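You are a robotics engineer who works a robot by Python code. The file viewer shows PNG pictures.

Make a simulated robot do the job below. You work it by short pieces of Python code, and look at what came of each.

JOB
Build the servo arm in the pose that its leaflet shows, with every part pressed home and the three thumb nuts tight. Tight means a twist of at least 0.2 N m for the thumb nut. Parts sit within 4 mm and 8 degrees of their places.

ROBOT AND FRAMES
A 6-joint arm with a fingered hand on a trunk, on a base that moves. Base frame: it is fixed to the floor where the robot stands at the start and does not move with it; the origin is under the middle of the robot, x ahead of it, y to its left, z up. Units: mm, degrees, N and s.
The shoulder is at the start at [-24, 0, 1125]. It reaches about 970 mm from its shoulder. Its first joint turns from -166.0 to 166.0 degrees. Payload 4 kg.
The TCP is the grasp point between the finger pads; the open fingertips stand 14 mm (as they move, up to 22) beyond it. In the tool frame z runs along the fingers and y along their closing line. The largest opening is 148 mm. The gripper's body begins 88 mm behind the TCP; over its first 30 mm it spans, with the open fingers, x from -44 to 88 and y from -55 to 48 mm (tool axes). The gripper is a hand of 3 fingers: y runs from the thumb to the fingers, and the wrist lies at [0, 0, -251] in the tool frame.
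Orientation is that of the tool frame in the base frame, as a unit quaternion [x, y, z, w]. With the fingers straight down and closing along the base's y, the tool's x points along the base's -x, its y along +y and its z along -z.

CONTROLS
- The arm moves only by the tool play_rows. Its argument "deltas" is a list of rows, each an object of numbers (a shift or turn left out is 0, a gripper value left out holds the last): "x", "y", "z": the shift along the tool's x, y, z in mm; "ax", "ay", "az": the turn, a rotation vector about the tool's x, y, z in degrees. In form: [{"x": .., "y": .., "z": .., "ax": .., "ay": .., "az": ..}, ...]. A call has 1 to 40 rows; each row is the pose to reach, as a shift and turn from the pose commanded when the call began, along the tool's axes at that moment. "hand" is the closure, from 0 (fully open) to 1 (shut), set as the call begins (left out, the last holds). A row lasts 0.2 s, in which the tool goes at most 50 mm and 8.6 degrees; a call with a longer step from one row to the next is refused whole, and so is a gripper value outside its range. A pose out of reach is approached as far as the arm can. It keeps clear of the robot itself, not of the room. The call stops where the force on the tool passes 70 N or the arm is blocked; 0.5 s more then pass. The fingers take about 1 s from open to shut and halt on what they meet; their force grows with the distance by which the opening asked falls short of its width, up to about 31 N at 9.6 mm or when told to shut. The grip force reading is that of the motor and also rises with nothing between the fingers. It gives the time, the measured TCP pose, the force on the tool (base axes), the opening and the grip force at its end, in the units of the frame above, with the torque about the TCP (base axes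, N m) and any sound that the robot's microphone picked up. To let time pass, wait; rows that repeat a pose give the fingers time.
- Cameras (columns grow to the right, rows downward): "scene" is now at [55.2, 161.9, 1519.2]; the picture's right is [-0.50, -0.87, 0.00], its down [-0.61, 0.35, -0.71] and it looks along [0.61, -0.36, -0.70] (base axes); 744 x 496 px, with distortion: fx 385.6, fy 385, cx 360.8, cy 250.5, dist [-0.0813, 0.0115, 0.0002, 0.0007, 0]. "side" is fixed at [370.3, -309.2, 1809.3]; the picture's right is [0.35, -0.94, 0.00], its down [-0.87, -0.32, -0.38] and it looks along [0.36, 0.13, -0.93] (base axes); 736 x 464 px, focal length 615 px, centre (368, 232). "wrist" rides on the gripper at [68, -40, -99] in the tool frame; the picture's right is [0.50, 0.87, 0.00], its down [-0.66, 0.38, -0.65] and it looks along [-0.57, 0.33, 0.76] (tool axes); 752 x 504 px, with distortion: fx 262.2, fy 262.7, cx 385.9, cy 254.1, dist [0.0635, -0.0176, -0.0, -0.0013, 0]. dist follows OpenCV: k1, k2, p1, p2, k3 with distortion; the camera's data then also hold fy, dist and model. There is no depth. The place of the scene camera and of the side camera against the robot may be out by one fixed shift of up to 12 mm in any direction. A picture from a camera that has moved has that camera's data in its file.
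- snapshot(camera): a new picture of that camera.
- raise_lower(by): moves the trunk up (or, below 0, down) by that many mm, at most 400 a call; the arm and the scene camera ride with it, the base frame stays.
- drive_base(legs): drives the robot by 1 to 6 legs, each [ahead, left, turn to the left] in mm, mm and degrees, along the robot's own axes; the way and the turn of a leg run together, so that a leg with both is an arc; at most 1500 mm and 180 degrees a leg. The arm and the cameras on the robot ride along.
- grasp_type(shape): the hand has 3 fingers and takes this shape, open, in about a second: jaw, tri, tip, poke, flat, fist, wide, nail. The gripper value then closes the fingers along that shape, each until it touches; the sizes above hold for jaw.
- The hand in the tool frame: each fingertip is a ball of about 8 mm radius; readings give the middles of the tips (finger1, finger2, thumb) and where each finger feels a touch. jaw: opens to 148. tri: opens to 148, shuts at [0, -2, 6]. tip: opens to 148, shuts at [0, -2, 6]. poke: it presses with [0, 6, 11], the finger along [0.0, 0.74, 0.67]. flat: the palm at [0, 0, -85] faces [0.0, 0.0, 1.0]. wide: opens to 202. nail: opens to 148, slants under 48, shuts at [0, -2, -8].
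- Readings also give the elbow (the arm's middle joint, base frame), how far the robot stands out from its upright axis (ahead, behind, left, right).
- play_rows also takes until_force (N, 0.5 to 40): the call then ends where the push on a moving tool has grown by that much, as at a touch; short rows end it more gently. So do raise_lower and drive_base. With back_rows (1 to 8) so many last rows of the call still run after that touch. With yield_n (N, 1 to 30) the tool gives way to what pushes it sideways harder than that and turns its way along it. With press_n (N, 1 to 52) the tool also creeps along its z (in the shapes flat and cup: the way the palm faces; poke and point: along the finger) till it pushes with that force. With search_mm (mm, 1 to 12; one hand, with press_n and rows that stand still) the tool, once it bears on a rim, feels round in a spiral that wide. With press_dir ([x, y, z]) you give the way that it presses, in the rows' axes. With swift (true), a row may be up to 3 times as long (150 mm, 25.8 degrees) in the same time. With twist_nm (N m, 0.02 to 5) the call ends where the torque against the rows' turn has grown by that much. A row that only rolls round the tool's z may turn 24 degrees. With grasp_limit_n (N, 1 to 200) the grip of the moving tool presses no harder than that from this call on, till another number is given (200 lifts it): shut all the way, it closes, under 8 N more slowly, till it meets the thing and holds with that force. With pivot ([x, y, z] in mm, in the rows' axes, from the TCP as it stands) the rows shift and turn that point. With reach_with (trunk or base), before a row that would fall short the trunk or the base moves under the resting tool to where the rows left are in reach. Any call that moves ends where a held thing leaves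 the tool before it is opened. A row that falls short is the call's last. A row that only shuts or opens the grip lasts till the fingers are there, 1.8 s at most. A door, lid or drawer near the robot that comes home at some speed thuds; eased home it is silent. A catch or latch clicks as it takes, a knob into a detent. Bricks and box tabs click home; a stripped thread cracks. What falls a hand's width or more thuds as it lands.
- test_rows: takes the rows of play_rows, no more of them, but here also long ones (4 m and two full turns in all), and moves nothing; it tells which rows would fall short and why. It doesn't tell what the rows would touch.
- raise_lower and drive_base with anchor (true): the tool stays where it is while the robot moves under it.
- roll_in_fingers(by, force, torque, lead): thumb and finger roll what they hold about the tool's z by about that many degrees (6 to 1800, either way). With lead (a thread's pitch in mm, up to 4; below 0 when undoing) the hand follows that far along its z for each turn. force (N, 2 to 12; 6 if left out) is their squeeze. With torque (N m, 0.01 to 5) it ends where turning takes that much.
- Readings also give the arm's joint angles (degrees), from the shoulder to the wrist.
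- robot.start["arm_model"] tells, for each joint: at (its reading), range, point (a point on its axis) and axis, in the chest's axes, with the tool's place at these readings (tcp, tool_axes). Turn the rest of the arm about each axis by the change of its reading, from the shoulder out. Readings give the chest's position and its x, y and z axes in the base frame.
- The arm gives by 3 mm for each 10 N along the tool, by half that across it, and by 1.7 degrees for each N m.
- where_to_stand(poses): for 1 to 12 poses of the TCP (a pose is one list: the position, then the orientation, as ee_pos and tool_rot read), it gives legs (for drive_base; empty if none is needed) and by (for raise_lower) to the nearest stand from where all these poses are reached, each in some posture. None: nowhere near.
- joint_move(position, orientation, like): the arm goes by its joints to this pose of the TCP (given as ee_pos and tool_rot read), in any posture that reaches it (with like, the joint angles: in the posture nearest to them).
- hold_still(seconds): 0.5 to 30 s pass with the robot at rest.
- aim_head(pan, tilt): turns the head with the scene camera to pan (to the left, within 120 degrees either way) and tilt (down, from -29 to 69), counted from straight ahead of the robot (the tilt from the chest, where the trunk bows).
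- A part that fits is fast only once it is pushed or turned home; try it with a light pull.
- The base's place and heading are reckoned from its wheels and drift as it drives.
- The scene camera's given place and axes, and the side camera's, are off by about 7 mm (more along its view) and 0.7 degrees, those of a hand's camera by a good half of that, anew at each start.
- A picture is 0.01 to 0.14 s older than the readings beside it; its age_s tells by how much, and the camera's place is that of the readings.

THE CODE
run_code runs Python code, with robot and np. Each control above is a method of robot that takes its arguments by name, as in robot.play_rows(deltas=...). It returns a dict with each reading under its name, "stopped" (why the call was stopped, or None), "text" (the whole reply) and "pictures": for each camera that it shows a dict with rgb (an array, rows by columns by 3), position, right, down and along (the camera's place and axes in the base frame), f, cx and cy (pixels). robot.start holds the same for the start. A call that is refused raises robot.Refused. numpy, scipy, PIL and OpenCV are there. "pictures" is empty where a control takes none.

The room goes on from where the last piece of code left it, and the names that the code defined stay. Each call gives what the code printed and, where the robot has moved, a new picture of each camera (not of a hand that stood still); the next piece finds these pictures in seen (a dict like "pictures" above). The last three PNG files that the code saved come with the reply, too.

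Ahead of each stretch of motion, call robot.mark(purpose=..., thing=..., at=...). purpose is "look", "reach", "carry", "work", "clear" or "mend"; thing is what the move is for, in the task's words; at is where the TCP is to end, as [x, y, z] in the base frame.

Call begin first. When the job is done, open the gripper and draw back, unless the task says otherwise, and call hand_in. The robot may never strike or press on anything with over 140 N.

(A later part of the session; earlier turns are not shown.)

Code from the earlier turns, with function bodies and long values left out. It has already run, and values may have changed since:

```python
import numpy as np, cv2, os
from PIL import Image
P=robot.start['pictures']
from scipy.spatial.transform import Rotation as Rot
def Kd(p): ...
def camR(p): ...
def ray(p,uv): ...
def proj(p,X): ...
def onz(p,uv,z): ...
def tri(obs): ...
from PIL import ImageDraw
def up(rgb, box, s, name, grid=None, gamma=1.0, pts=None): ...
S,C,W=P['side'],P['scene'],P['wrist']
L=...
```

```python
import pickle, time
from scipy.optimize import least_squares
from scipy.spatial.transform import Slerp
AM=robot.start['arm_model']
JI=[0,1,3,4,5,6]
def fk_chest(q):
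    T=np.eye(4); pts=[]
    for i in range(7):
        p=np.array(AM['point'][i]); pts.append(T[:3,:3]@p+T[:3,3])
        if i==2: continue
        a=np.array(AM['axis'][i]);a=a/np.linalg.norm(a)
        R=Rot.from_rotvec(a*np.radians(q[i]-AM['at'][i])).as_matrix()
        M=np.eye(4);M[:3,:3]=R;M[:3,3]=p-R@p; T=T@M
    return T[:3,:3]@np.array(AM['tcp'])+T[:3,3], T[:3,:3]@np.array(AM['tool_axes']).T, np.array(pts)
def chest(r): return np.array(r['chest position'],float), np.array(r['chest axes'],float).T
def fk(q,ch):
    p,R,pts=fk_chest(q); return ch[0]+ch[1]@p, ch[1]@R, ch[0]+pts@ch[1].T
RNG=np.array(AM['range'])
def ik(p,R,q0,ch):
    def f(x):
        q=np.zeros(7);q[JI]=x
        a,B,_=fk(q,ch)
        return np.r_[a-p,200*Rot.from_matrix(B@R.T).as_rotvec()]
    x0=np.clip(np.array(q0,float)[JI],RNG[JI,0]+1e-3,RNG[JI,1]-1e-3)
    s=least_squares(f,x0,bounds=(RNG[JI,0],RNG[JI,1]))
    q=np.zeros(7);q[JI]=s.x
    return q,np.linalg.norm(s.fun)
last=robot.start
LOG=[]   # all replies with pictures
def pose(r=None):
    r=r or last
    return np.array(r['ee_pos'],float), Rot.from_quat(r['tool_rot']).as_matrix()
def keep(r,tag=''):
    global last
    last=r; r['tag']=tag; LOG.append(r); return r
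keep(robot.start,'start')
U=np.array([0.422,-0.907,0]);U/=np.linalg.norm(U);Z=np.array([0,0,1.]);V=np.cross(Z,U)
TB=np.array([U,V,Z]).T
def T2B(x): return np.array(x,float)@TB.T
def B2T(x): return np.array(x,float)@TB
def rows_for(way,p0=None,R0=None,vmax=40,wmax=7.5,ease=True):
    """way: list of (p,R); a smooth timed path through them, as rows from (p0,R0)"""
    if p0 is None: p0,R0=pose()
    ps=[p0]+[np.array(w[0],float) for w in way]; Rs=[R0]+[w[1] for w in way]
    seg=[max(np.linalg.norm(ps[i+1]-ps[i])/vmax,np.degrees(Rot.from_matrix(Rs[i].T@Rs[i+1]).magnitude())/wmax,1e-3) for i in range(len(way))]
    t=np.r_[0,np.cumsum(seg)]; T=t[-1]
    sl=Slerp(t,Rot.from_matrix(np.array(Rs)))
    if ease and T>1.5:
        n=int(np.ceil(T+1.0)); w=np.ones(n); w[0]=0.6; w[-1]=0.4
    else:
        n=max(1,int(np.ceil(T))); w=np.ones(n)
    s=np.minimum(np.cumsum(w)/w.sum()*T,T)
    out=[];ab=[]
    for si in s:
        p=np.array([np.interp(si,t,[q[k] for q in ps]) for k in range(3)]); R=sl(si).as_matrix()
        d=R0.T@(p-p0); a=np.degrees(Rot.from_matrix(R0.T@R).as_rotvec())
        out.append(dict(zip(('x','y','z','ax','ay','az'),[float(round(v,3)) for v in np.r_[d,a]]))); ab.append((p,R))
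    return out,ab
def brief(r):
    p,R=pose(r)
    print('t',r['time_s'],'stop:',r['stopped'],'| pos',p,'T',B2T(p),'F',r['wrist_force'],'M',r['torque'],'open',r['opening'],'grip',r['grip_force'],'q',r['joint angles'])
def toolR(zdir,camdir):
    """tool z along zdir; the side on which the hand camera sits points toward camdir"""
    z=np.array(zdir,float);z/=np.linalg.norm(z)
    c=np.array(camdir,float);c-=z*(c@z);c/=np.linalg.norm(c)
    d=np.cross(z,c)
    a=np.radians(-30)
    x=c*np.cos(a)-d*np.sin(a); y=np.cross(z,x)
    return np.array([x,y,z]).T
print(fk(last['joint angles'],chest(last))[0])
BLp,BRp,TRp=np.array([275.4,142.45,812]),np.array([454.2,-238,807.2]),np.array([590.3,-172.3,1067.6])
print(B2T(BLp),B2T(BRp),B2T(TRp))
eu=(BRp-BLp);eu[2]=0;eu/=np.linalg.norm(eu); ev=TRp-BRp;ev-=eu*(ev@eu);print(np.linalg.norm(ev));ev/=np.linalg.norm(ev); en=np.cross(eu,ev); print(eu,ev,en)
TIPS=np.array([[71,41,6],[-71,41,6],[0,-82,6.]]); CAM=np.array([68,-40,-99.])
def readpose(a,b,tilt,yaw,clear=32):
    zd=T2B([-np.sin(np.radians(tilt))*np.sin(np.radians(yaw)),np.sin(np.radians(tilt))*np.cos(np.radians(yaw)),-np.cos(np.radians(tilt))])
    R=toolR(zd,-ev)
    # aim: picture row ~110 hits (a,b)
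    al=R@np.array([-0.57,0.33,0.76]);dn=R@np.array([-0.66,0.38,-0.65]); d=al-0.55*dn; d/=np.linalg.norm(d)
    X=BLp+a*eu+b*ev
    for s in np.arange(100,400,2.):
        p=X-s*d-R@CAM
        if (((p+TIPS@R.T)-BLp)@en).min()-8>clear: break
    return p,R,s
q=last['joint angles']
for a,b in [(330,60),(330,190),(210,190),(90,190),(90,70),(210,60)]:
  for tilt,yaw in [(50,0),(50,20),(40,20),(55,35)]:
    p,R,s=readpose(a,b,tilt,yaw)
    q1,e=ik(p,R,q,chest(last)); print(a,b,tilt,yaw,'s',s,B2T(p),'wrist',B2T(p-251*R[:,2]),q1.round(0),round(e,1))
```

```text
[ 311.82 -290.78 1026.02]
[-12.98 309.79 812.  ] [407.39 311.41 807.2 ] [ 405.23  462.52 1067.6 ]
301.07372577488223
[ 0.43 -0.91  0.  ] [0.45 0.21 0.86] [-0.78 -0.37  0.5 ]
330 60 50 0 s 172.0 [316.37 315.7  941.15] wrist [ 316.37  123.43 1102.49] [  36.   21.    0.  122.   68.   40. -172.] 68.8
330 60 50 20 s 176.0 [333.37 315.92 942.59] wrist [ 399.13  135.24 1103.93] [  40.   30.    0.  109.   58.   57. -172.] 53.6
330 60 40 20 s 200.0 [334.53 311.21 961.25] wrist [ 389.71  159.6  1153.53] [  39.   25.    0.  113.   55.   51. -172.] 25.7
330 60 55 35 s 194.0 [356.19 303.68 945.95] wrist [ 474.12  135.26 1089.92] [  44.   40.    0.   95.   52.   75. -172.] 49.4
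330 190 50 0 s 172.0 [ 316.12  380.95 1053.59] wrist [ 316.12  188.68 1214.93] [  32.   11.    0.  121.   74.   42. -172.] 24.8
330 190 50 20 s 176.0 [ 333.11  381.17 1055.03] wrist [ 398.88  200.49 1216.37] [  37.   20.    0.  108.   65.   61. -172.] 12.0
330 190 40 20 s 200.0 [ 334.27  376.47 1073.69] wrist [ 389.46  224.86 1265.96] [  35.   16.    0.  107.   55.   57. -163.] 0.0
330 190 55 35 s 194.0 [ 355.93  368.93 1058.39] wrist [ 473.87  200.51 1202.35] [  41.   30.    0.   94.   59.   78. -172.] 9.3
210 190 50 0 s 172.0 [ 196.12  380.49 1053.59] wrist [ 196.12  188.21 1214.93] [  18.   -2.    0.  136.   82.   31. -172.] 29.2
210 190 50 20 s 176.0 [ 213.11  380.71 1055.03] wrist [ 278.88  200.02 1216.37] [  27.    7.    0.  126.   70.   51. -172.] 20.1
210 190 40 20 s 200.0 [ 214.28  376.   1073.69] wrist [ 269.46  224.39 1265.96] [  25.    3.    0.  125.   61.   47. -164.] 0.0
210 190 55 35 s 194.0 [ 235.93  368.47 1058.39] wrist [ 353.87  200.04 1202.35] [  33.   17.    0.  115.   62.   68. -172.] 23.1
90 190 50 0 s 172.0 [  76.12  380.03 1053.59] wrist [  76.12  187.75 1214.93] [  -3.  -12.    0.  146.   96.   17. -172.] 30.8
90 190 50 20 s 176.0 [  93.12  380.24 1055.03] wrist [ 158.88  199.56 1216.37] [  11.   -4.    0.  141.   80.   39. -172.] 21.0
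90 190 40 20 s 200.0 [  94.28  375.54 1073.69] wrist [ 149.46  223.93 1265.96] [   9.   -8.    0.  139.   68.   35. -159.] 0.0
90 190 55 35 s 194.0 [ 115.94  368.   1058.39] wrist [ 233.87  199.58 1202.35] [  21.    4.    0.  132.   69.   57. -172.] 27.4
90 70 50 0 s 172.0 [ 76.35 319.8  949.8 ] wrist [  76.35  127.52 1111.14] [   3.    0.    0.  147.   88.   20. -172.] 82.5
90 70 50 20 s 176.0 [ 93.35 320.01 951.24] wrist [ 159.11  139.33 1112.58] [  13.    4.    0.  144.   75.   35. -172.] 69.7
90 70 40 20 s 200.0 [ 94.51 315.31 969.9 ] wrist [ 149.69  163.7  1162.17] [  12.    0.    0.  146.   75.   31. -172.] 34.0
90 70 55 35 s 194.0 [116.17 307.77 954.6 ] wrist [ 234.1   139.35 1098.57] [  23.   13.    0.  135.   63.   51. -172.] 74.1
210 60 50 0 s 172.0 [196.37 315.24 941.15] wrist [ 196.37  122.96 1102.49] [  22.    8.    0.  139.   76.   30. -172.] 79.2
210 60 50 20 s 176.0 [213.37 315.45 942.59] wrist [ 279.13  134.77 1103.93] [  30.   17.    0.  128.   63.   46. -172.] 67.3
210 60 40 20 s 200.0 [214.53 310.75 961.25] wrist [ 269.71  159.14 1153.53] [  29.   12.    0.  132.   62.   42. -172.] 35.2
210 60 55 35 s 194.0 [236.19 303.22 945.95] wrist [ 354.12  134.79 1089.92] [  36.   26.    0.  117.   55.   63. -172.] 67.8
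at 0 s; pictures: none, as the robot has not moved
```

```python
def readpose(a,b,tilt,yaw,clear=32,roll=0):
    zd=T2B([-np.sin(np.radians(tilt))*np.sin(np.radians(yaw)),np.sin(np.radians(tilt))*np.cos(np.radians(yaw)),-np.cos(np.radians(tilt))])
    R=toolR(zd,eu*np.cos(np.radians(roll))+ev*np.sin(np.radians(roll)))
    al=R@np.array([-0.57,0.33,0.76]);dn=R@np.array([-0.66,0.38,-0.65]); d=al-0.42*dn; d/=np.linalg.norm(d)
    X=BLp+a*eu+b*ev
    for s in np.arange(100,400,2.):
        p=X-s*d-R@CAM
        if (((p+TIPS@R.T)-BLp)@en).min()-8>clear: break
    return p,R,s
q=last['joint angles']
for a,b in [(340,70),(210,70),(80,80),(80,180),(210,180),(340,180)]:
  for tilt,yaw in [(55,0),(55,10),(48,0)]:
    p,R,s=readpose(a,b,tilt,yaw)
    q1,e=ik(p,R,q,chest(last)); print(a,b,tilt,yaw,'s',s,B2T(p),'wrist',B2T(p-251*R[:,2]),q1.round(0),round(e,1),'lowtip',(p+TIPS@R.T)[:,2].min().round())
```

```text
340 70 55 0 s 160.0 [297.85 302.49 902.53] wrist [ 297.85   96.88 1046.49] [  43.   34.    0.  136.  -71.  -58. -144.] 0.0 lowtip 841.0
340 70 55 10 s 162.0 [306.58 298.32 905.96] wrist [ 342.28   95.84 1049.93] [  46.   36.    0.  129.  -87.  -59. -132.] 0.0 lowtip 841.0
340 70 48 0 s 170.0 [300.97 299.41 914.  ] wrist [ 300.97  112.88 1081.95] [  41.   28.    0.  136.  -75.  -49. -135.] 0.0 lowtip 857.0
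210 70 55 0 s 160.0 [167.85 301.99 902.53] wrist [ 167.85   96.38 1046.49] [  34.   34.    0.  147.  -65.  -62. -151.] 35.3 lowtip 841.0
210 70 55 10 s 162.0 [176.58 297.82 905.96] wrist [ 212.28   95.33 1049.93] [  37.   32.    0.  147.  -72.  -61. -147.] 10.8 lowtip 841.0
210 70 48 0 s 170.0 [170.97 298.91 914.  ] wrist [ 170.97  112.38 1081.95] [  31.   24.    0.  147.  -68.  -49. -139.] 33.3 lowtip 857.0
80 80 55 0 s 160.0 [ 37.84 306.5  911.17] wrist [  37.84  100.9  1055.14] [  17.   31.    0.  147.  -65.  -56. -140.] 100.3 lowtip 850.0
80 80 55 10 s 162.0 [ 46.56 302.34 914.61] wrist [  82.27   99.85 1058.58] [  22.   33.    0.  147.  -74.  -61. -140.] 77.6 lowtip 850.0
80 80 48 0 s 170.0 [ 40.95 303.43 922.65] wrist [  40.95  116.9  1090.6 ] [   3.   13.    0.  147.  -67.  -28. -113.] 90.6 lowtip 866.0
80 180 55 0 s 160.0 [ 37.64 356.7  997.66] wrist [  37.64  151.09 1141.63] [  -7.   -0.    0.  147.  -55.  -21. -113.] 68.8 lowtip 936.0
80 180 55 10 s 162.0 [  46.37  352.53 1001.1 ] wrist [  82.07  150.05 1145.07] [   7.    4.    0.  147.  -76.  -39. -108.] 55.2 lowtip 936.0
80 180 48 0 s 170.0 [  40.76  353.62 1009.14] wrist [  40.76  167.09 1177.09] [ -9.  -5.   0. 147. -67. -13. -98.] 50.2 lowtip 952.0
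210 180 55 0 s 160.0 [167.64 357.2  997.66] wrist [ 167.64  151.59 1141.63] [  23.   10.    0.  147.  -65.  -47. -127.] 20.2 lowtip 936.0
210 180 55 10 s 162.0 [ 176.37  353.03 1001.1 ] wrist [ 212.07  150.55 1145.07] [  28.   12.    0.  146.  -73.  -52. -125.] 0.0 lowtip 936.0
210 180 48 0 s 170.0 [ 170.76  354.12 1009.14] wrist [ 170.76  167.59 1177.09] [  20.    3.    0.  147.  -69.  -37. -118.] 7.8 lowtip 952.0
340 180 55 0 s 160.0 [297.64 357.7  997.66] wrist [ 297.64  152.09 1141.63] [  36.   19.    0.  134.  -76.  -51. -123.] 0.0 lowtip 936.0
340 180 55 10 s 162.0 [ 306.37  353.53 1001.1 ] wrist [ 342.07  151.05 1145.07] [  39.   22.    0.  127.  -91.  -56. -112.] 0.0 lowtip 936.0
340 180 48 0 s 170.0 [ 300.76  354.62 1009.14] wrist [ 300.76  168.09 1177.09] [  34.   14.    0.  131.  -87.  -43. -110.] 0.0 lowtip 952.0
at 0 s; pictures: none, as the robot has not moved
```

```python
tgt=T2B([500,85,0])[:2]-np.array([2.8,-2.4]); th=np.radians(25.05)
c,s=np.cos(-th/2),np.sin(-th/2)
leg=np.array([[c,-s],[s,c]])@tgt/np.sinc(th/2/np.pi)
print(leg)
robot.mark(purpose='reach',thing='the tray of servo arm parts',at=[float(x) for x in T2B([791,396,1025])])
r=keep(robot.drive_base(legs=[[float(leg[0]),float(leg[1]),25.05]]),'drive')
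print(r['text'])
r=keep(robot.aim_head(pan=-8,tilt=55),'head')
print(r['text']); print(B2T([*r['robot x, y, heading'][:2],0]))
```

```text
[ 189.9  -470.79]
time_s: 7.7
ee_pos: [559.1, -482.0, 1025.9]
tool_rot: [-0.147, 0.989, 0.0, 0.0]
wrist_force: [-0.5, -0.1, -0.7]
torque: [-0.02, 0.03, -0.01]
opening: 147.8
grip_force: 0.0
shape: jaw
fingertips: [[70.8, 40.7, 5.5], [-70.7, 40.2, 6.7], [0.4, -81.4, 6.2]]
joint angles: [42.9, 12.7, 0.0, 111.4, 6.7, 50.5, -136.9]
elbow: [305.0, -339.3, 1469.0]
trunk travel left (down, up): [-275.0, 42.0]
robot x, y, heading: [176.3, -293.9, 16.9]
stands out: [394.0, 278.0, 360.0, 381.0]
chest position: [124.4, -310.7, 1129.2]
chest axes: [[0.948, 0.2894, -0.1322], [-0.292, 0.9564, 0.0], [0.1265, 0.0386, 0.9912]]
head pan, tilt: [-30.1, 44.8]
stops so far: 1
stopped in leg 1: the robot was blocked (the scanner: something stands in the base's way); the commanded pose is now the measured one
time_s: 9.0
ee_pos: [559.1, -482.0, 1025.9]
tool_rot: [-0.147, 0.989, 0.0, 0.0]
wrist_force: [0.6, -0.1, -1.0]
torque: [0.02, 0.03, -0.02]
opening: 147.8
grip_force: 0.0
shape: jaw
fingertips: [[70.8, 40.7, 5.5], [-70.7, 40.2, 6.7], [0.4, -81.4, 6.2]]
joint angles: [42.9, 12.7, 0.0, 111.4, 6.7, 50.5, -136.9]
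elbow: [305.0, -339.3, 1469.0]
trunk travel left (down, up): [-275.0, 42.0]
robot x, y, heading: [176.3, -293.9, 16.9]
stands out: [394.0, 278.0, 344.0, 381.0]
chest position: [124.4, -310.7, 1129.2]
chest axes: [[0.948, 0.2894, -0.1322], [-0.292, 0.9564, 0.0], [0.1265, 0.0386, 0.9912]]
head pan, tilt: [-8.0, 55.0]
stops so far: 1
[340.84  35.87   0.  ]
at 9 s; pictures: scene, wrist, side
```

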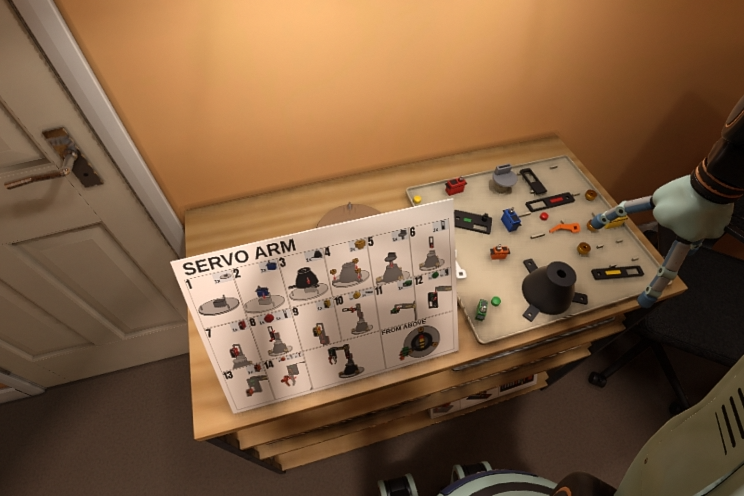

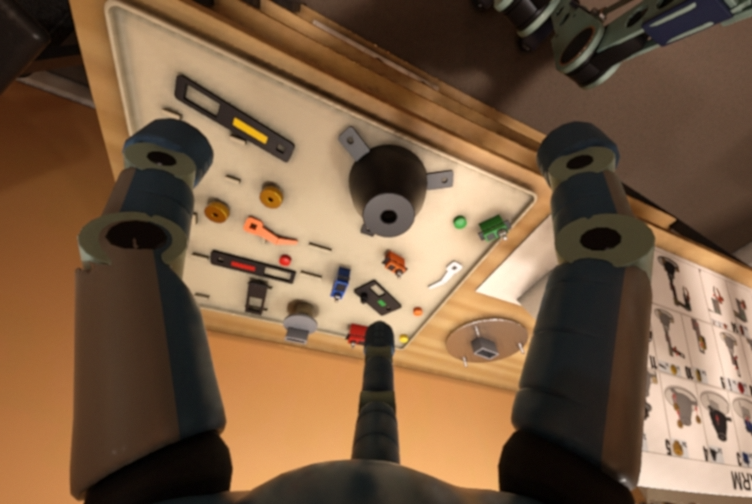

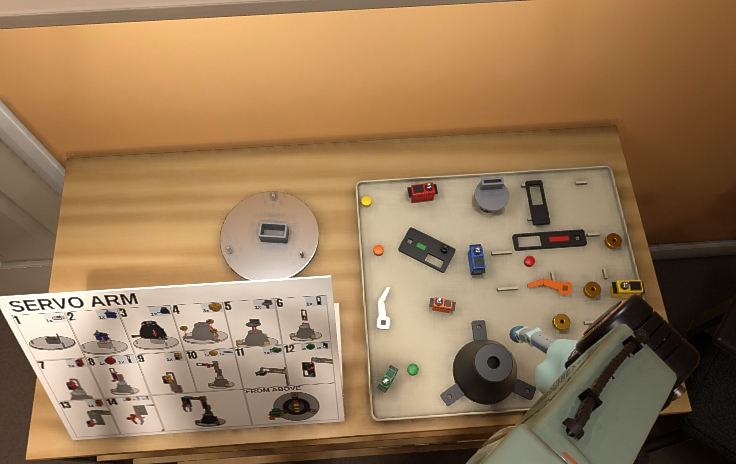

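```python
P1=seen
LOG[-1]['pictures']=dict(seen)
up(seen['scene']['rgb'],(165,190,470,420),5,'a.png')
up(seen['wrist']['rgb'],(150,60,560,380),3.6,'b.png',gamma=0.8)
items=dict(ycap=(366,201),ocap=(378,250),red=(423,194),tt=(491,200),brk=(538,203),gplate=(427,250),blue=(477,260),rlink=(550,240),rcap=(529,261),nut1=(613,241),nut2=(592,290),nut3=(561,322),yel=(627,291),ofin=(550,286),org=(442,306),wfin=(384,308),green=(388,378),gcap=(413,369),cone=(485,372),ylink=(596,366),plate=(269,236),stud0=(273,198))
for k,uv in items.items(): print(k,B2T(onz(S,uv,812)))
Rd=toolR([0,0,-1],U)
def P7(p,R): return [float(x) for x in np.r_[p,Rot.from_matrix(R).as_quat()]]
ps=[P7(T2B(x),Rd) for x in ([310,700,830],[890,590,815],[700,660,850],[480,340,820],[294,600,1090])]
r=robot.where_to_stand(poses=ps); print(r['text'])
print(robot.start['text'][-300:])
```

```text
ycap [469.53 672.62 812.  ]
ocap [483.07 577.59 812.  ]
red [572.84 678.47 812.  ]
tt [692.97 657.11 812.  ]
brk [775.84 644.69 812.  ]
gplate [567.71 570.96 812.  ]
blue [651.42 545.97 812.  ]
rlink [783.73 572.74 812.  ]
rcap [740.34 537.18 812.  ]
nut1 [892.85 562.32 812.  ]
nut2 [837.18 477.54 812.  ]
nut3 [774.17 427.23 812.  ]
yel [895.68 471.2  812.  ]
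ofin [767.83 490.03 812.  ]
org [581.28 469.67 812.  ]
wfin [484.35 473.8  812.  ]
green [480.61 358.69 812.  ]
gcap [521.95 369.74 812.  ]
cone [636.57 355.99 812.  ]
ylink [816.14 351.51 812.  ]
plate [295.22 618.52 812.  ]
stud0 [303.64 691.56 812.  ]
legs: None
by: None

elbow: [107.4, -81.8, 1466.9]
trunk travel left (down, up): [-275.0, 42.0]
robot x, y, heading: [2.8, -2.4, -0.1]
stands out: [394.0, 278.0, 361.0, 381.0]
chest position: [-53.6, -0.1, 1129.1]
chest axes: [[0.9912, 0.0, -0.1322], [0.0, 1.0, 0.0], [0.1322, 0.0, 0.9912]]
head pan, tilt: [-30.1, 44.8]
at 9 s; pictures: scene, wrist, side, a.png, b.png
```

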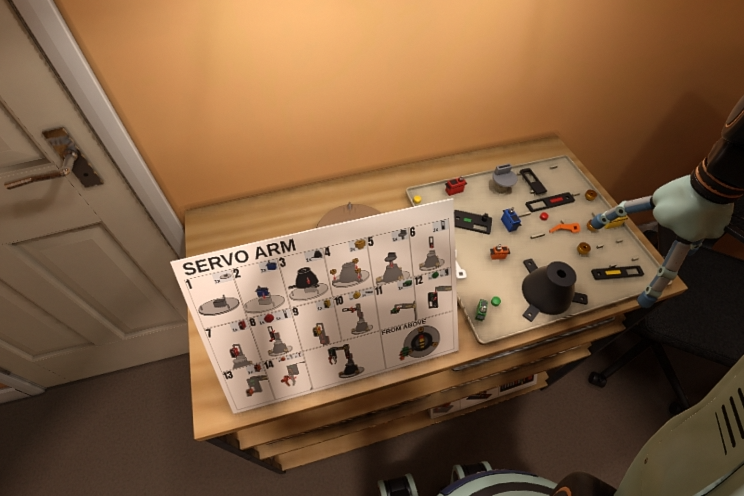

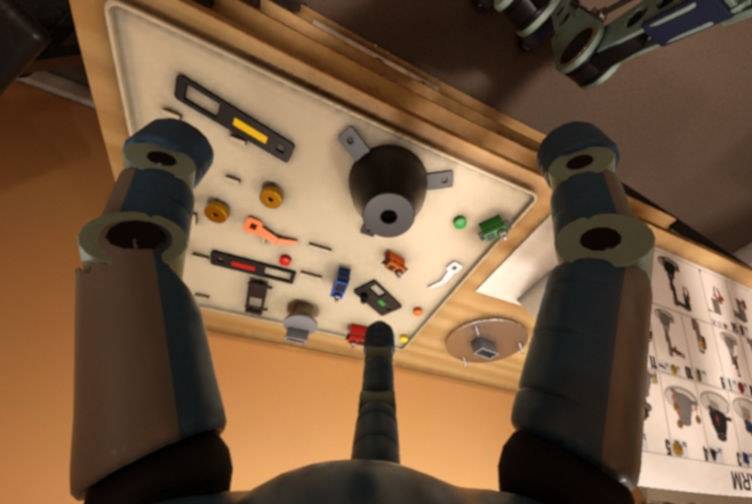

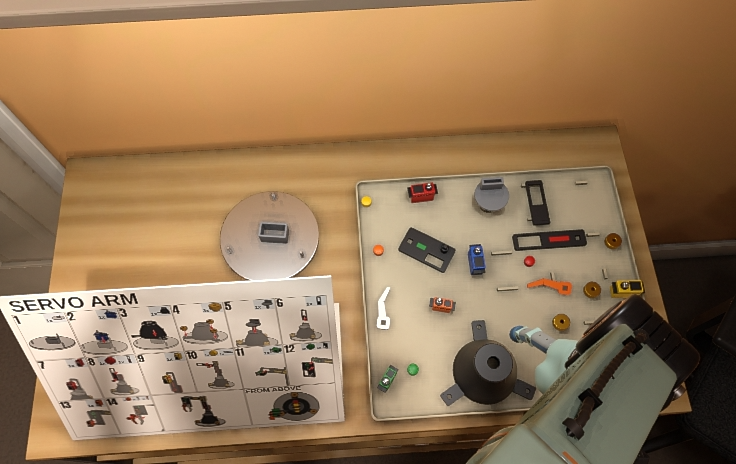

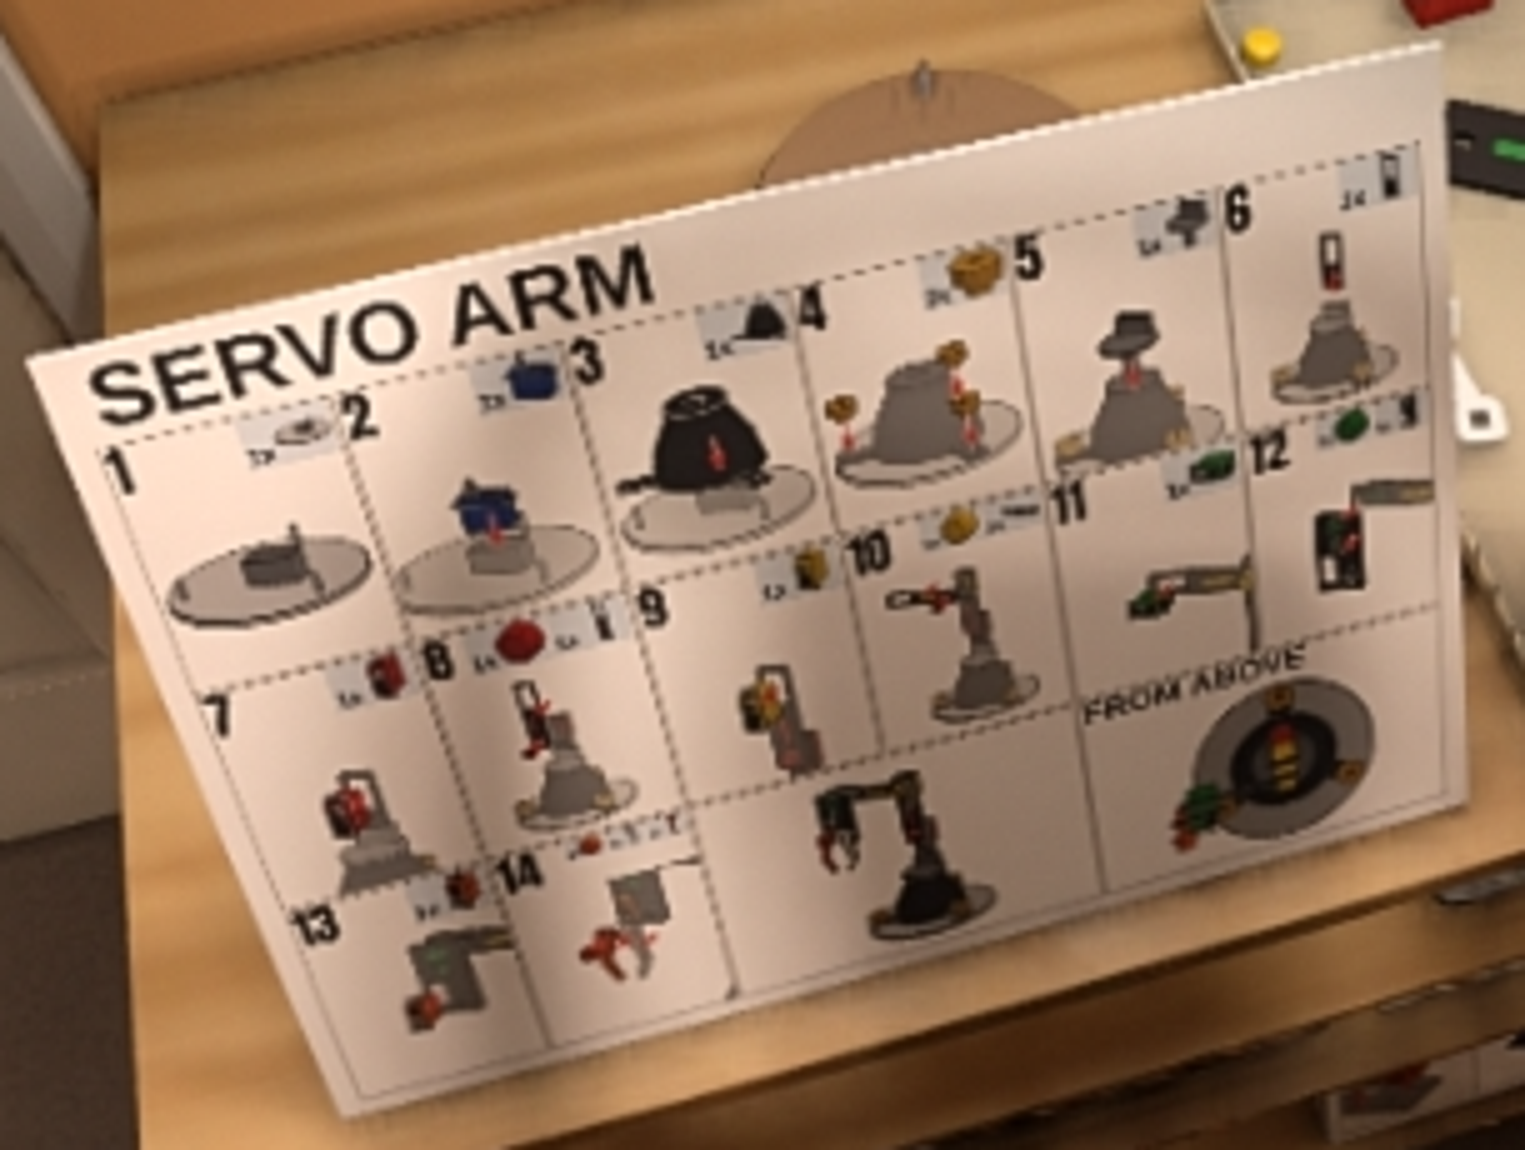

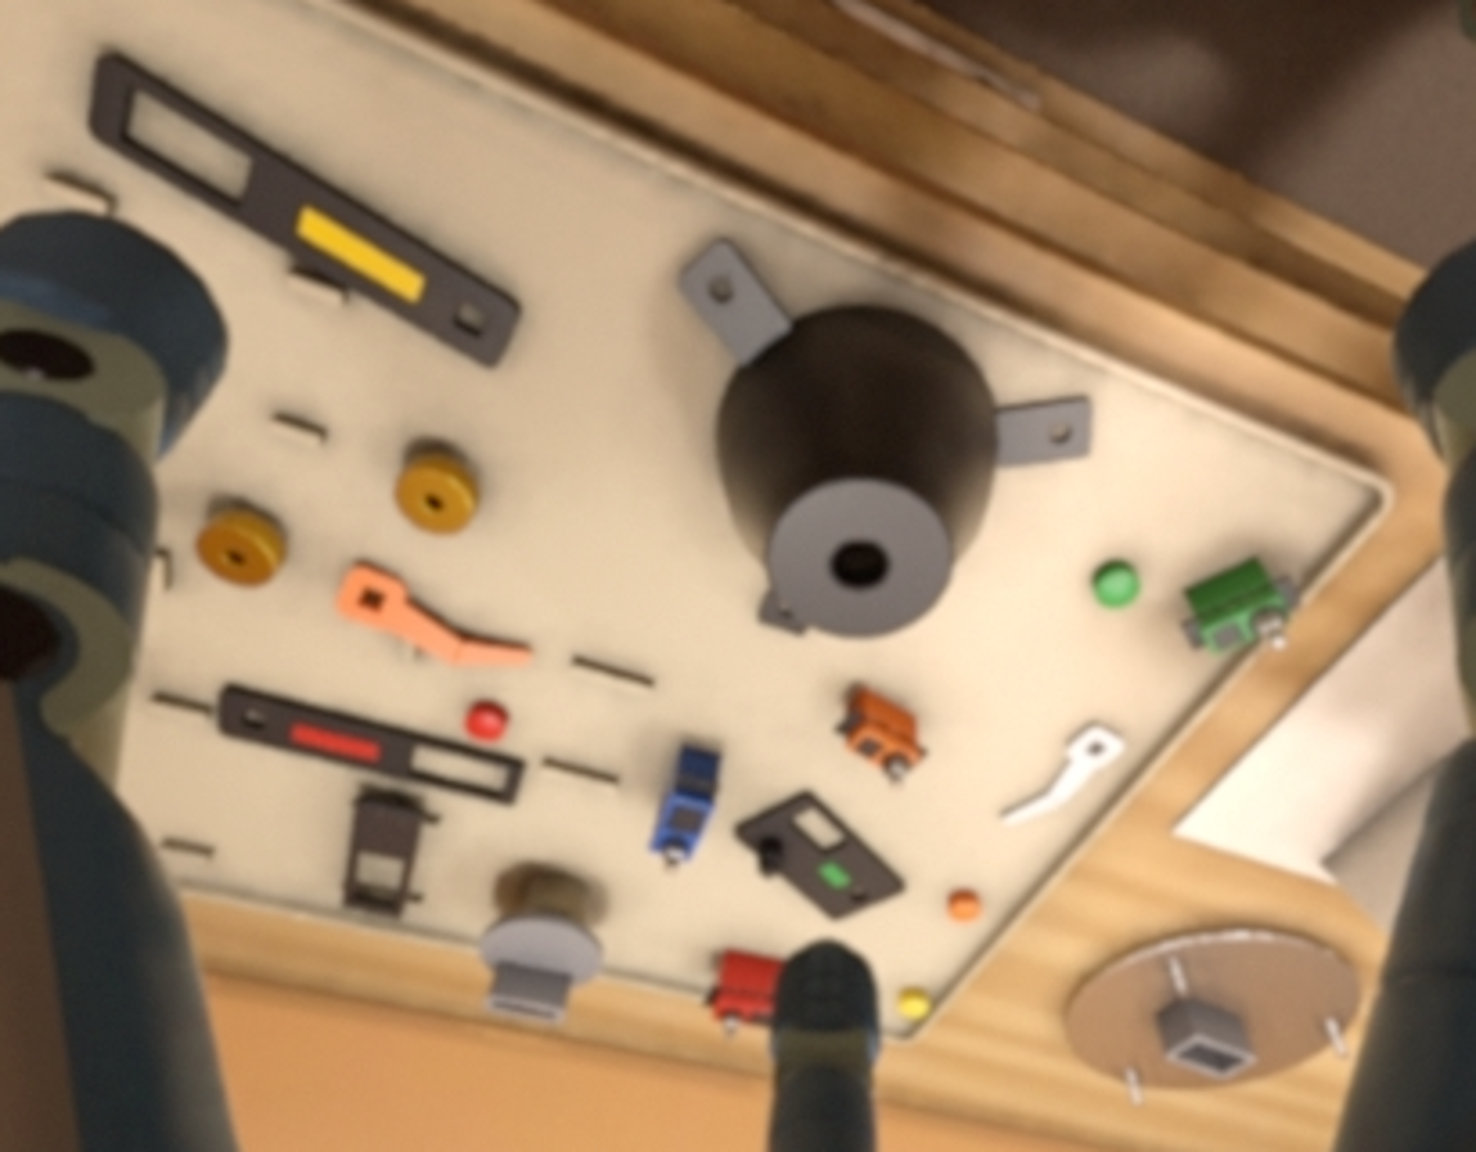

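```python
for uv in [(584,313),(486,305),(542,290),(457,333),(602,260)]: print('C0',uv,B2T(onz(C,uv,0)))
C1=P1['scene'];W1=P1['wrist']
for uv in [(597,384),(280,471),(552,383),(397,478),(470,465)]: print('C1',uv,B2T(onz(C1,uv,0)),B2T(onz(C1,uv,100)),B2T(onz(C1,uv,400)))
print(B2T(tri([(W,(506,116)),(C1,(284,470))])[0]), B2T(tri([(W,(219,83)),(C,(461,329)),(C1,(550,383))])[0]))
up(C1['rgb'],(340,300,744,496),3.5,'a.png',grid=20,gamma=0.5)
for x in ([480,340,820],[890,590,815],[310,700,830],[294,600,1090]):
    for cd in (U,V,-U):
        r=robot.where_to_stand(poses=[P7(T2B(x),toolR([0,0,-1],cd))]); print(x,B2T(cd),r['text'].replace('\n',' '))
```

```text
C0 (584, 313) [1402.27 -156.84    0.  ]
C0 (486, 305) [1171.81  269.49    0.  ]
C0 (542, 290) [1428.95   64.1     0.  ]
C0 (457, 333) [941.23 318.82   0.  ]
C0 (602, 260) [1846.44 -160.61    0.  ]
C1 (597, 384) [1162.52  253.08    0.  ] [1095.35  244.09  100.  ] [893.84 217.11 400.  ]
C1 (280, 471) [-85.   307.51   0.  ] [-69.18 294.9  100.  ] [-21.69 257.05 400.  ]
C1 (552, 383) [988.97 312.45   0.  ] [933.35 299.5  100.  ] [766.48 260.67 400.  ]
C1 (397, 478) [298.92 177.19   0.  ] [289.21 173.24 100.  ] [260.06 161.41 400.  ]
C1 (470, 465) [557.24 142.17   0.  ] [530.34 140.55 100.  ] [449.64 135.71 400.  ]
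[-64.89 303.51  38.25] [997.59 317.06 -36.21]
[480, 340, 820] [1. 0. 0.] legs: [] by: 0.0
[480, 340, 820] [0. 1. 0.] legs: [] by: 0.0
[480, 340, 820] [-1. -0.  0.] legs: [] by: 0.0
[890, 590, 815] [1. 0. 0.] legs: [[0.0, -375.0, 0.0]] by: 0.0
[890, 590, 815] [0. 1. 0.] legs: [[0.0, -375.0, 0.0]] by: 0.0
[890, 590, 815] [-1. -0.  0.] legs: [[0.0, -375.0, 0.0]] by: 0.0
[310, 700, 830] [1. 0. 0.] legs: None by: None
[310, 700, 830] [0. 1. 0.] legs: None by: None
[310, 700, 830] [-1. -0.  0.] legs: None by: None
[294, 600, 1090] [1. 0. 0.] legs: [] by: 0.0
[294, 600, 1090] [0. 1. 0.] legs: [] by: 0.0
[294, 600, 1090] [-1. -0.  0.] legs: [] by: 0.0
at 9 s; pictures: scene, wrist, side, a.png
```

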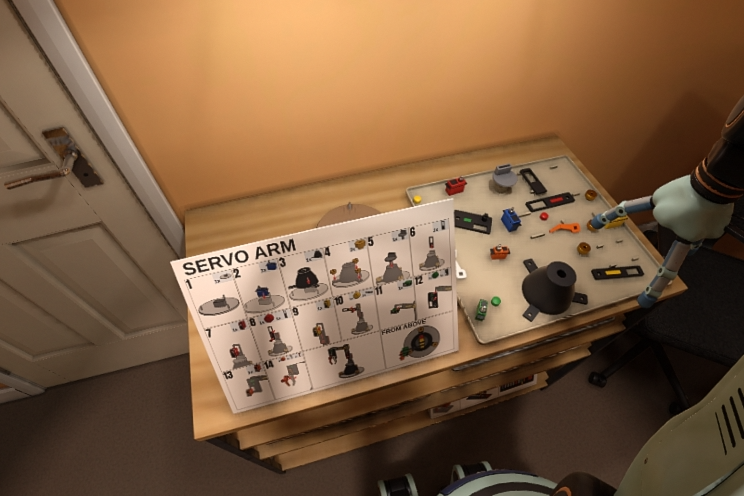

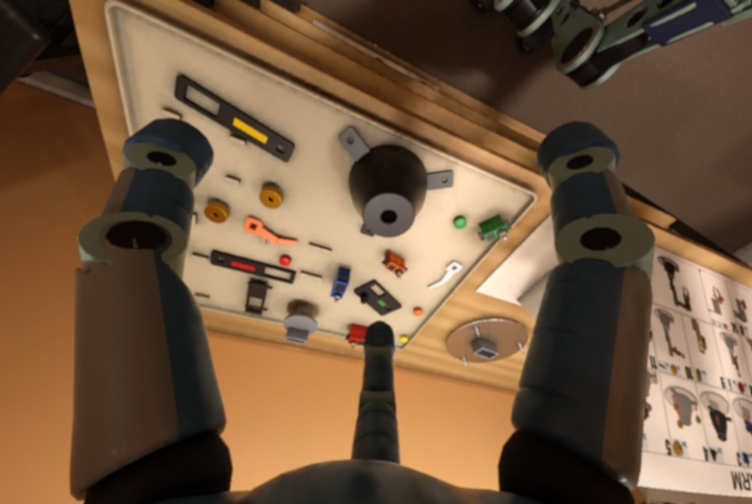

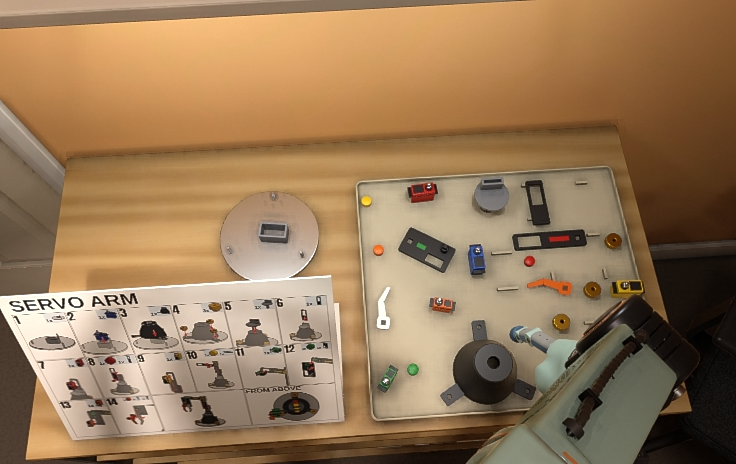

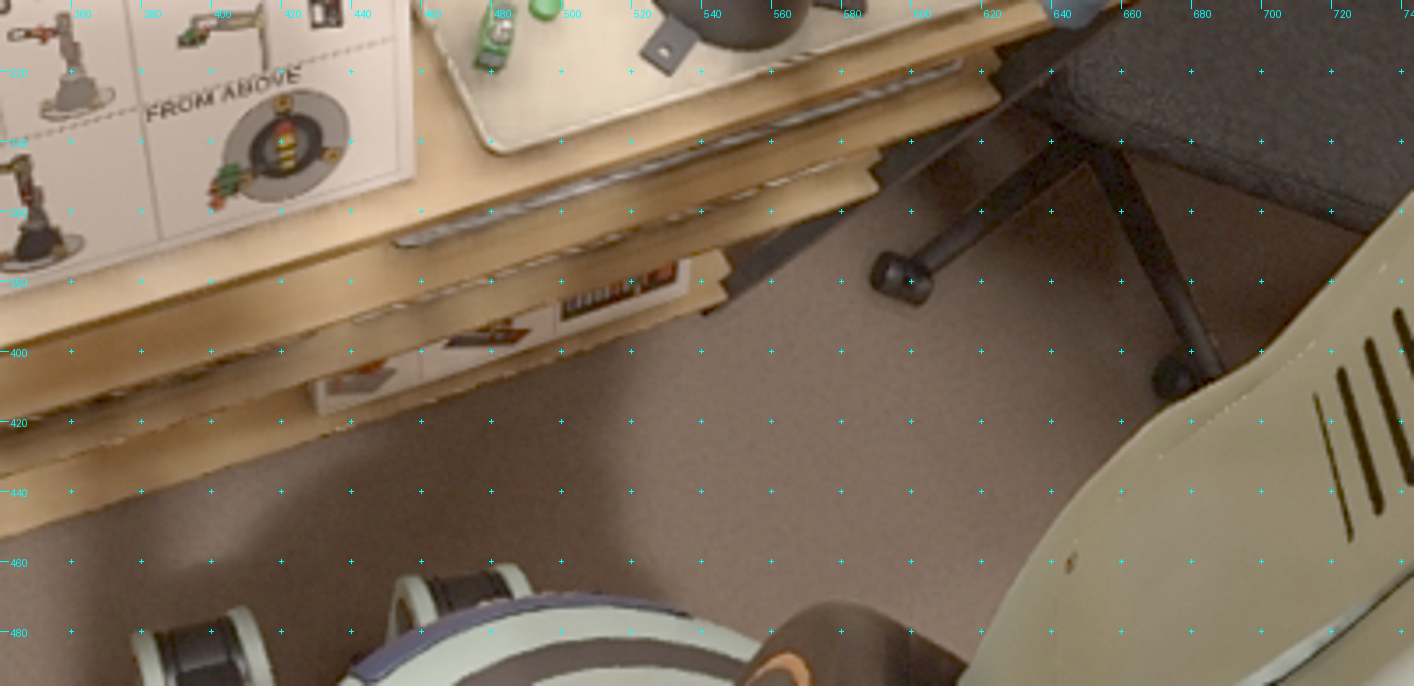

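```python
def rel(p,R,p0=None,R0=None):
    if p0 is None: p0,R0=pose()
    d=R0.T@(np.array(p)-p0); a=np.degrees(Rot.from_matrix(R0.T@R).as_rotvec())
    return dict(zip(('x','y','z','ax','ay','az'),[float(round(v,3)) for v in np.r_[d,a]]))
ch=chest(last); sh=ch[0]+ch[1]@np.array([30,0,0]); print('shoulder',B2T(sh))
for v in (660,680,700,720,740):
    p=T2B([340,v,830]);R=toolR([0,0,-1],U)
    r=robot.test_rows(deltas=[rel(T2B([500,560,1150]),R),rel(T2B([340,620,1000]),R),rel(p,R)])
    print(v,r['text'].replace('\n',' | '), ik(p,R,last['joint angles'],ch))
```

```text
shoulder [ 338.3    11.17 1125.23]
660 every row is in reach | fingertips at the last pose, as now bent (base frame): [[694.0, -96.0, 824.0], [707.0, 45.0, 824.0], [823.0, -36.0, 824.0]] (array([  -7.83,   55.63,    0.  ,   64.25,   -1.3 ,   52.6 , -149.43]), np.float64(4.0577608746868515e-12))
680 every row is in reach | fingertips at the last pose, as now bent (base frame): [[712.0, -88.0, 824.0], [725.0, 53.0, 824.0], [841.0, -28.0, 824.0]] (array([  -7.84,   59.19,    0.  ,   56.52,   -1.24,   56.77, -149.53]), np.float64(2.431561435478452e-13))
700 every row is in reach | fingertips at the last pose, as now bent (base frame): [[730.0, -80.0, 824.0], [743.0, 62.0, 824.0], [859.0, -20.0, 824.0]] (array([  -7.84,   63.52,    0.  ,   47.23,   -1.17,   61.73, -149.65]), np.float64(1.7105422355750693e-13))
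720 every row is in reach | fingertips at the last pose, as now bent (base frame): [[749.0, -71.0, 824.0], [761.0, 70.0, 824.0], [877.0, -11.0, 824.0]] (array([  -7.85,   69.52,    0.  ,   34.49,   -1.11,   68.47, -149.79]), np.float64(3.032945279613601e-13))
740 would fall short: row 3 (row 3: the arm is stretched; short by 6.0 mm and 0.0 degrees; no clear posture reaches the last pose from here; it does with the base 100.0 mm ahead and 0.0 to the left; it does with the tool turned by [10.0, -11.0, 0.0] degrees about the base axes; with reach_with the robot looks for a place from which the rows are in reach) | fingertips at the last pose, as now bent (base frame): [[767.0, -63.0, 824.0], [779.0, 79.0, 824.0], [895.0, -3.0, 824.0]] (array([  -7.85,   80.2 ,    0.  ,   12.08,   -1.05,   79.34, -150.01]), np.float64(3.8583026934411215))
at 9 s; pictures: scene, wrist, side
```

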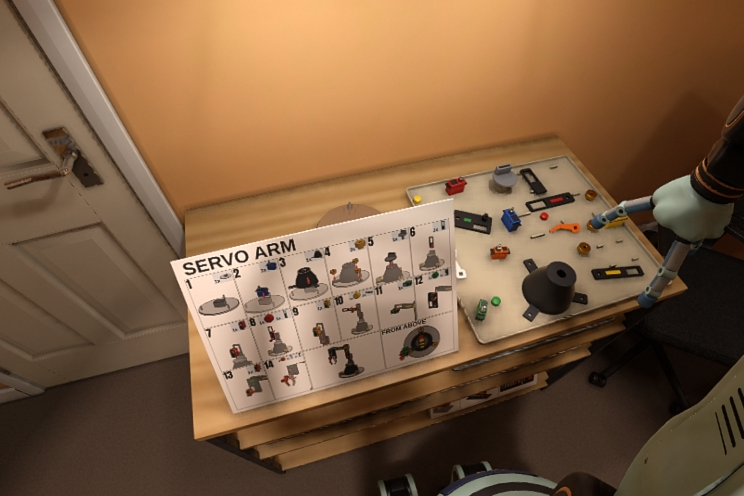

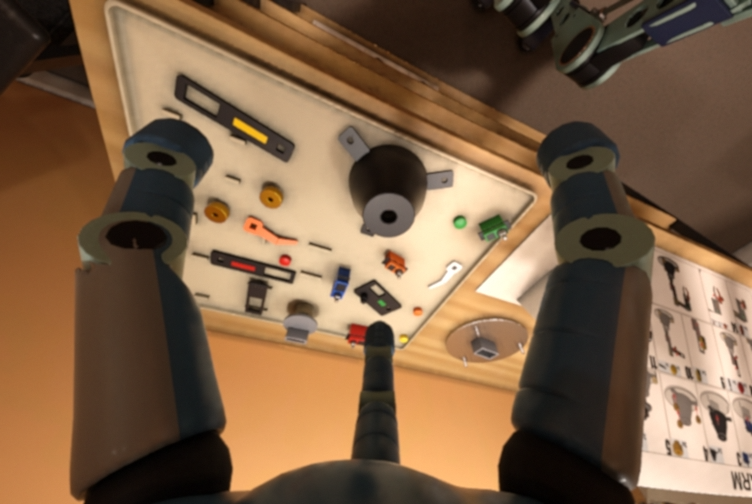

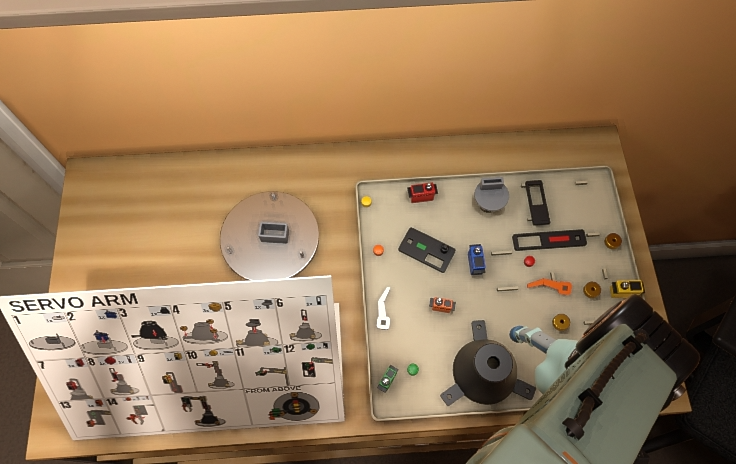

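```python
def leg_to(u,v,head):
    x,y,h=last['robot x, y, heading']
    t=T2B([u,v,0])[:2]-np.array([x,y]); th=np.radians(head-h); a=-np.radians(h)-th/2
    l=np.array([[np.cos(a),-np.sin(a)],[np.sin(a),np.cos(a)]])@t/np.sinc(th/2/np.pi)
    return [float(l[0]),float(l[1]),float(head-h)]
lg=leg_to(495,42,25.0); print(lg)
robot.mark(purpose='reach',thing='the tray of servo arm parts',at=[float(x) for x in T2B([786,353,1025])])
r=keep(robot.drive_base(legs=[lg]),'drive2')
print(r['text']); print(B2T([*r['robot x, y, heading'][:2],0]))
```

```text
[16.89063043024436, -153.48296832967048, 8.100000000000001]
time_s: 13.9
ee_pos: [609.2, -529.6, 1026.7]
tool_rot: [-0.186, 0.983, 0.001, 0.0]
wrist_force: [0.5, 0.2, -0.5]
torque: [-0.01, -0.01, -0.02]
opening: 147.8
grip_force: 0.1
shape: jaw
fingertips: [[70.8, 40.7, 5.5], [-70.7, 40.2, 6.7], [0.4, -81.4, 6.2]]
joint angles: [42.9, 12.7, 0.0, 111.4, 6.7, 50.5, -136.9]
elbow: [343.4, -408.0, 1468.7]
trunk travel left (down, up): [-275.0, 42.0]
robot x, y, heading: [212.1, -370.9, 21.5]
stands out: [394.0, 278.0, 343.0, 382.0]
chest position: [162.7, -391.9, 1129.7]
chest axes: [[0.9228, 0.3619, -0.1322], [-0.3651, 0.931, 0.0001], [0.1231, 0.0482, 0.9912]]
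head pan, tilt: [-8.0, 55.0]
stops so far: 2
stopped in leg 1: the robot was blocked (no touch is felt); the commanded pose is now the measured one
[425.76  35.84   0.  ]
at 14 s; pictures: scene, wrist, side
```

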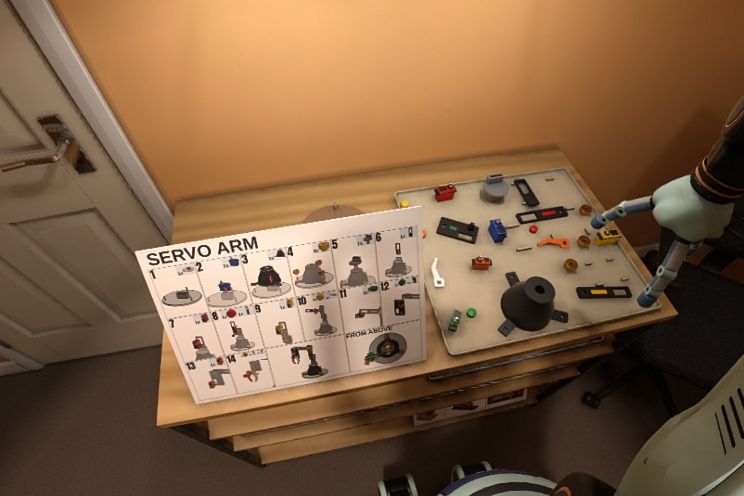

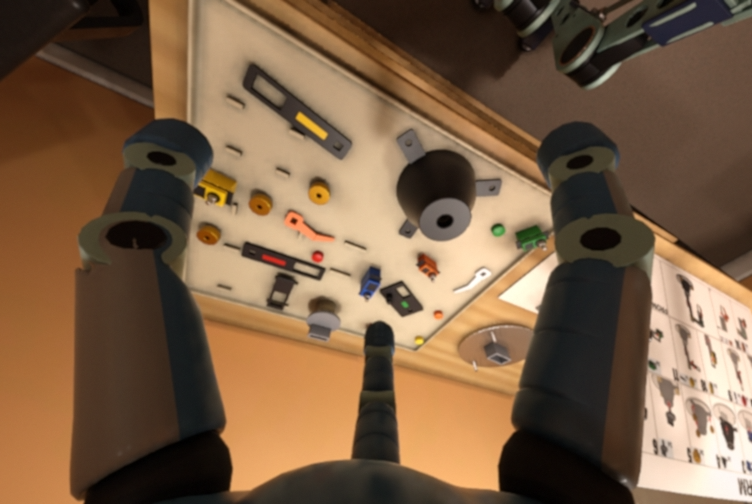

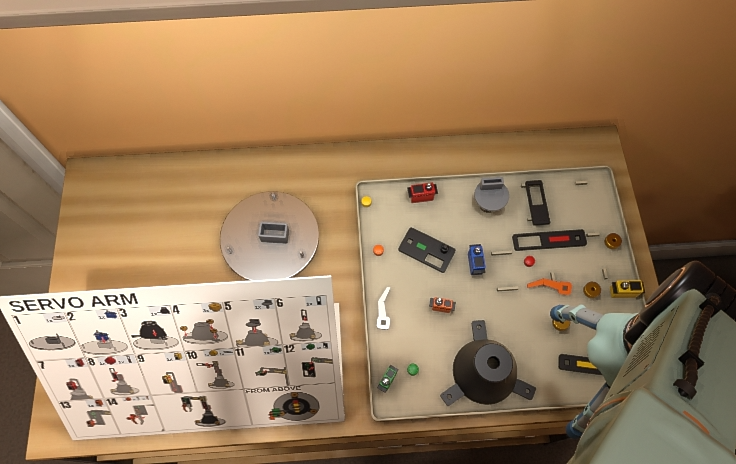

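```python
lg=leg_to(503,31,21.5); print(lg)
robot.mark(purpose='reach',thing='the tray of servo arm parts',at=[float(x) for x in T2B([815,324,1026])])
r=keep(robot.drive_base(legs=[lg]),'drive3')
print(r['text']); print(B2T([*r['robot x, y, heading'][:2],0]))
ch=chest(last); sh=ch[0]+ch[1]@np.array([30,0,0]); print('shoulder',B2T(sh))
```

```text
[-0.18311621442071271, -77.39489122728057, 0.0]
time_s: 15.6
ee_pos: [637.2, -600.8, 1026.4]
tool_rot: [-0.186, 0.983, 0.001, 0.0]
wrist_force: [0.0, 0.8, -0.1]
torque: [0.01, 0.03, 0.01]
opening: 147.8
grip_force: 0.1
shape: jaw
fingertips: [[70.8, 40.7, 5.5], [-70.7, 40.2, 6.7], [0.4, -81.4, 6.2]]
joint angles: [42.9, 12.7, 0.0, 111.4, 6.7, 50.5, -136.9]
elbow: [372.8, -478.3, 1465.6]
trunk travel left (down, up): [-275.0, 42.0]
robot x, y, heading: [240.8, -440.6, 21.6]
stands out: [394.0, 278.0, 343.0, 382.0]
chest position: [189.9, -462.9, 1129.2]
chest axes: [[0.9227, 0.3622, -0.1322], [-0.3654, 0.9309, 0.0003], [0.1232, 0.0481, 0.9912]]
head pan, tilt: [-8.0, 55.0]
stops so far: 2
[501.06  32.46   0.  ]
shoulder [ 501.63    6.59 1125.23]
at 16 s; pictures: scene, wrist, side
```

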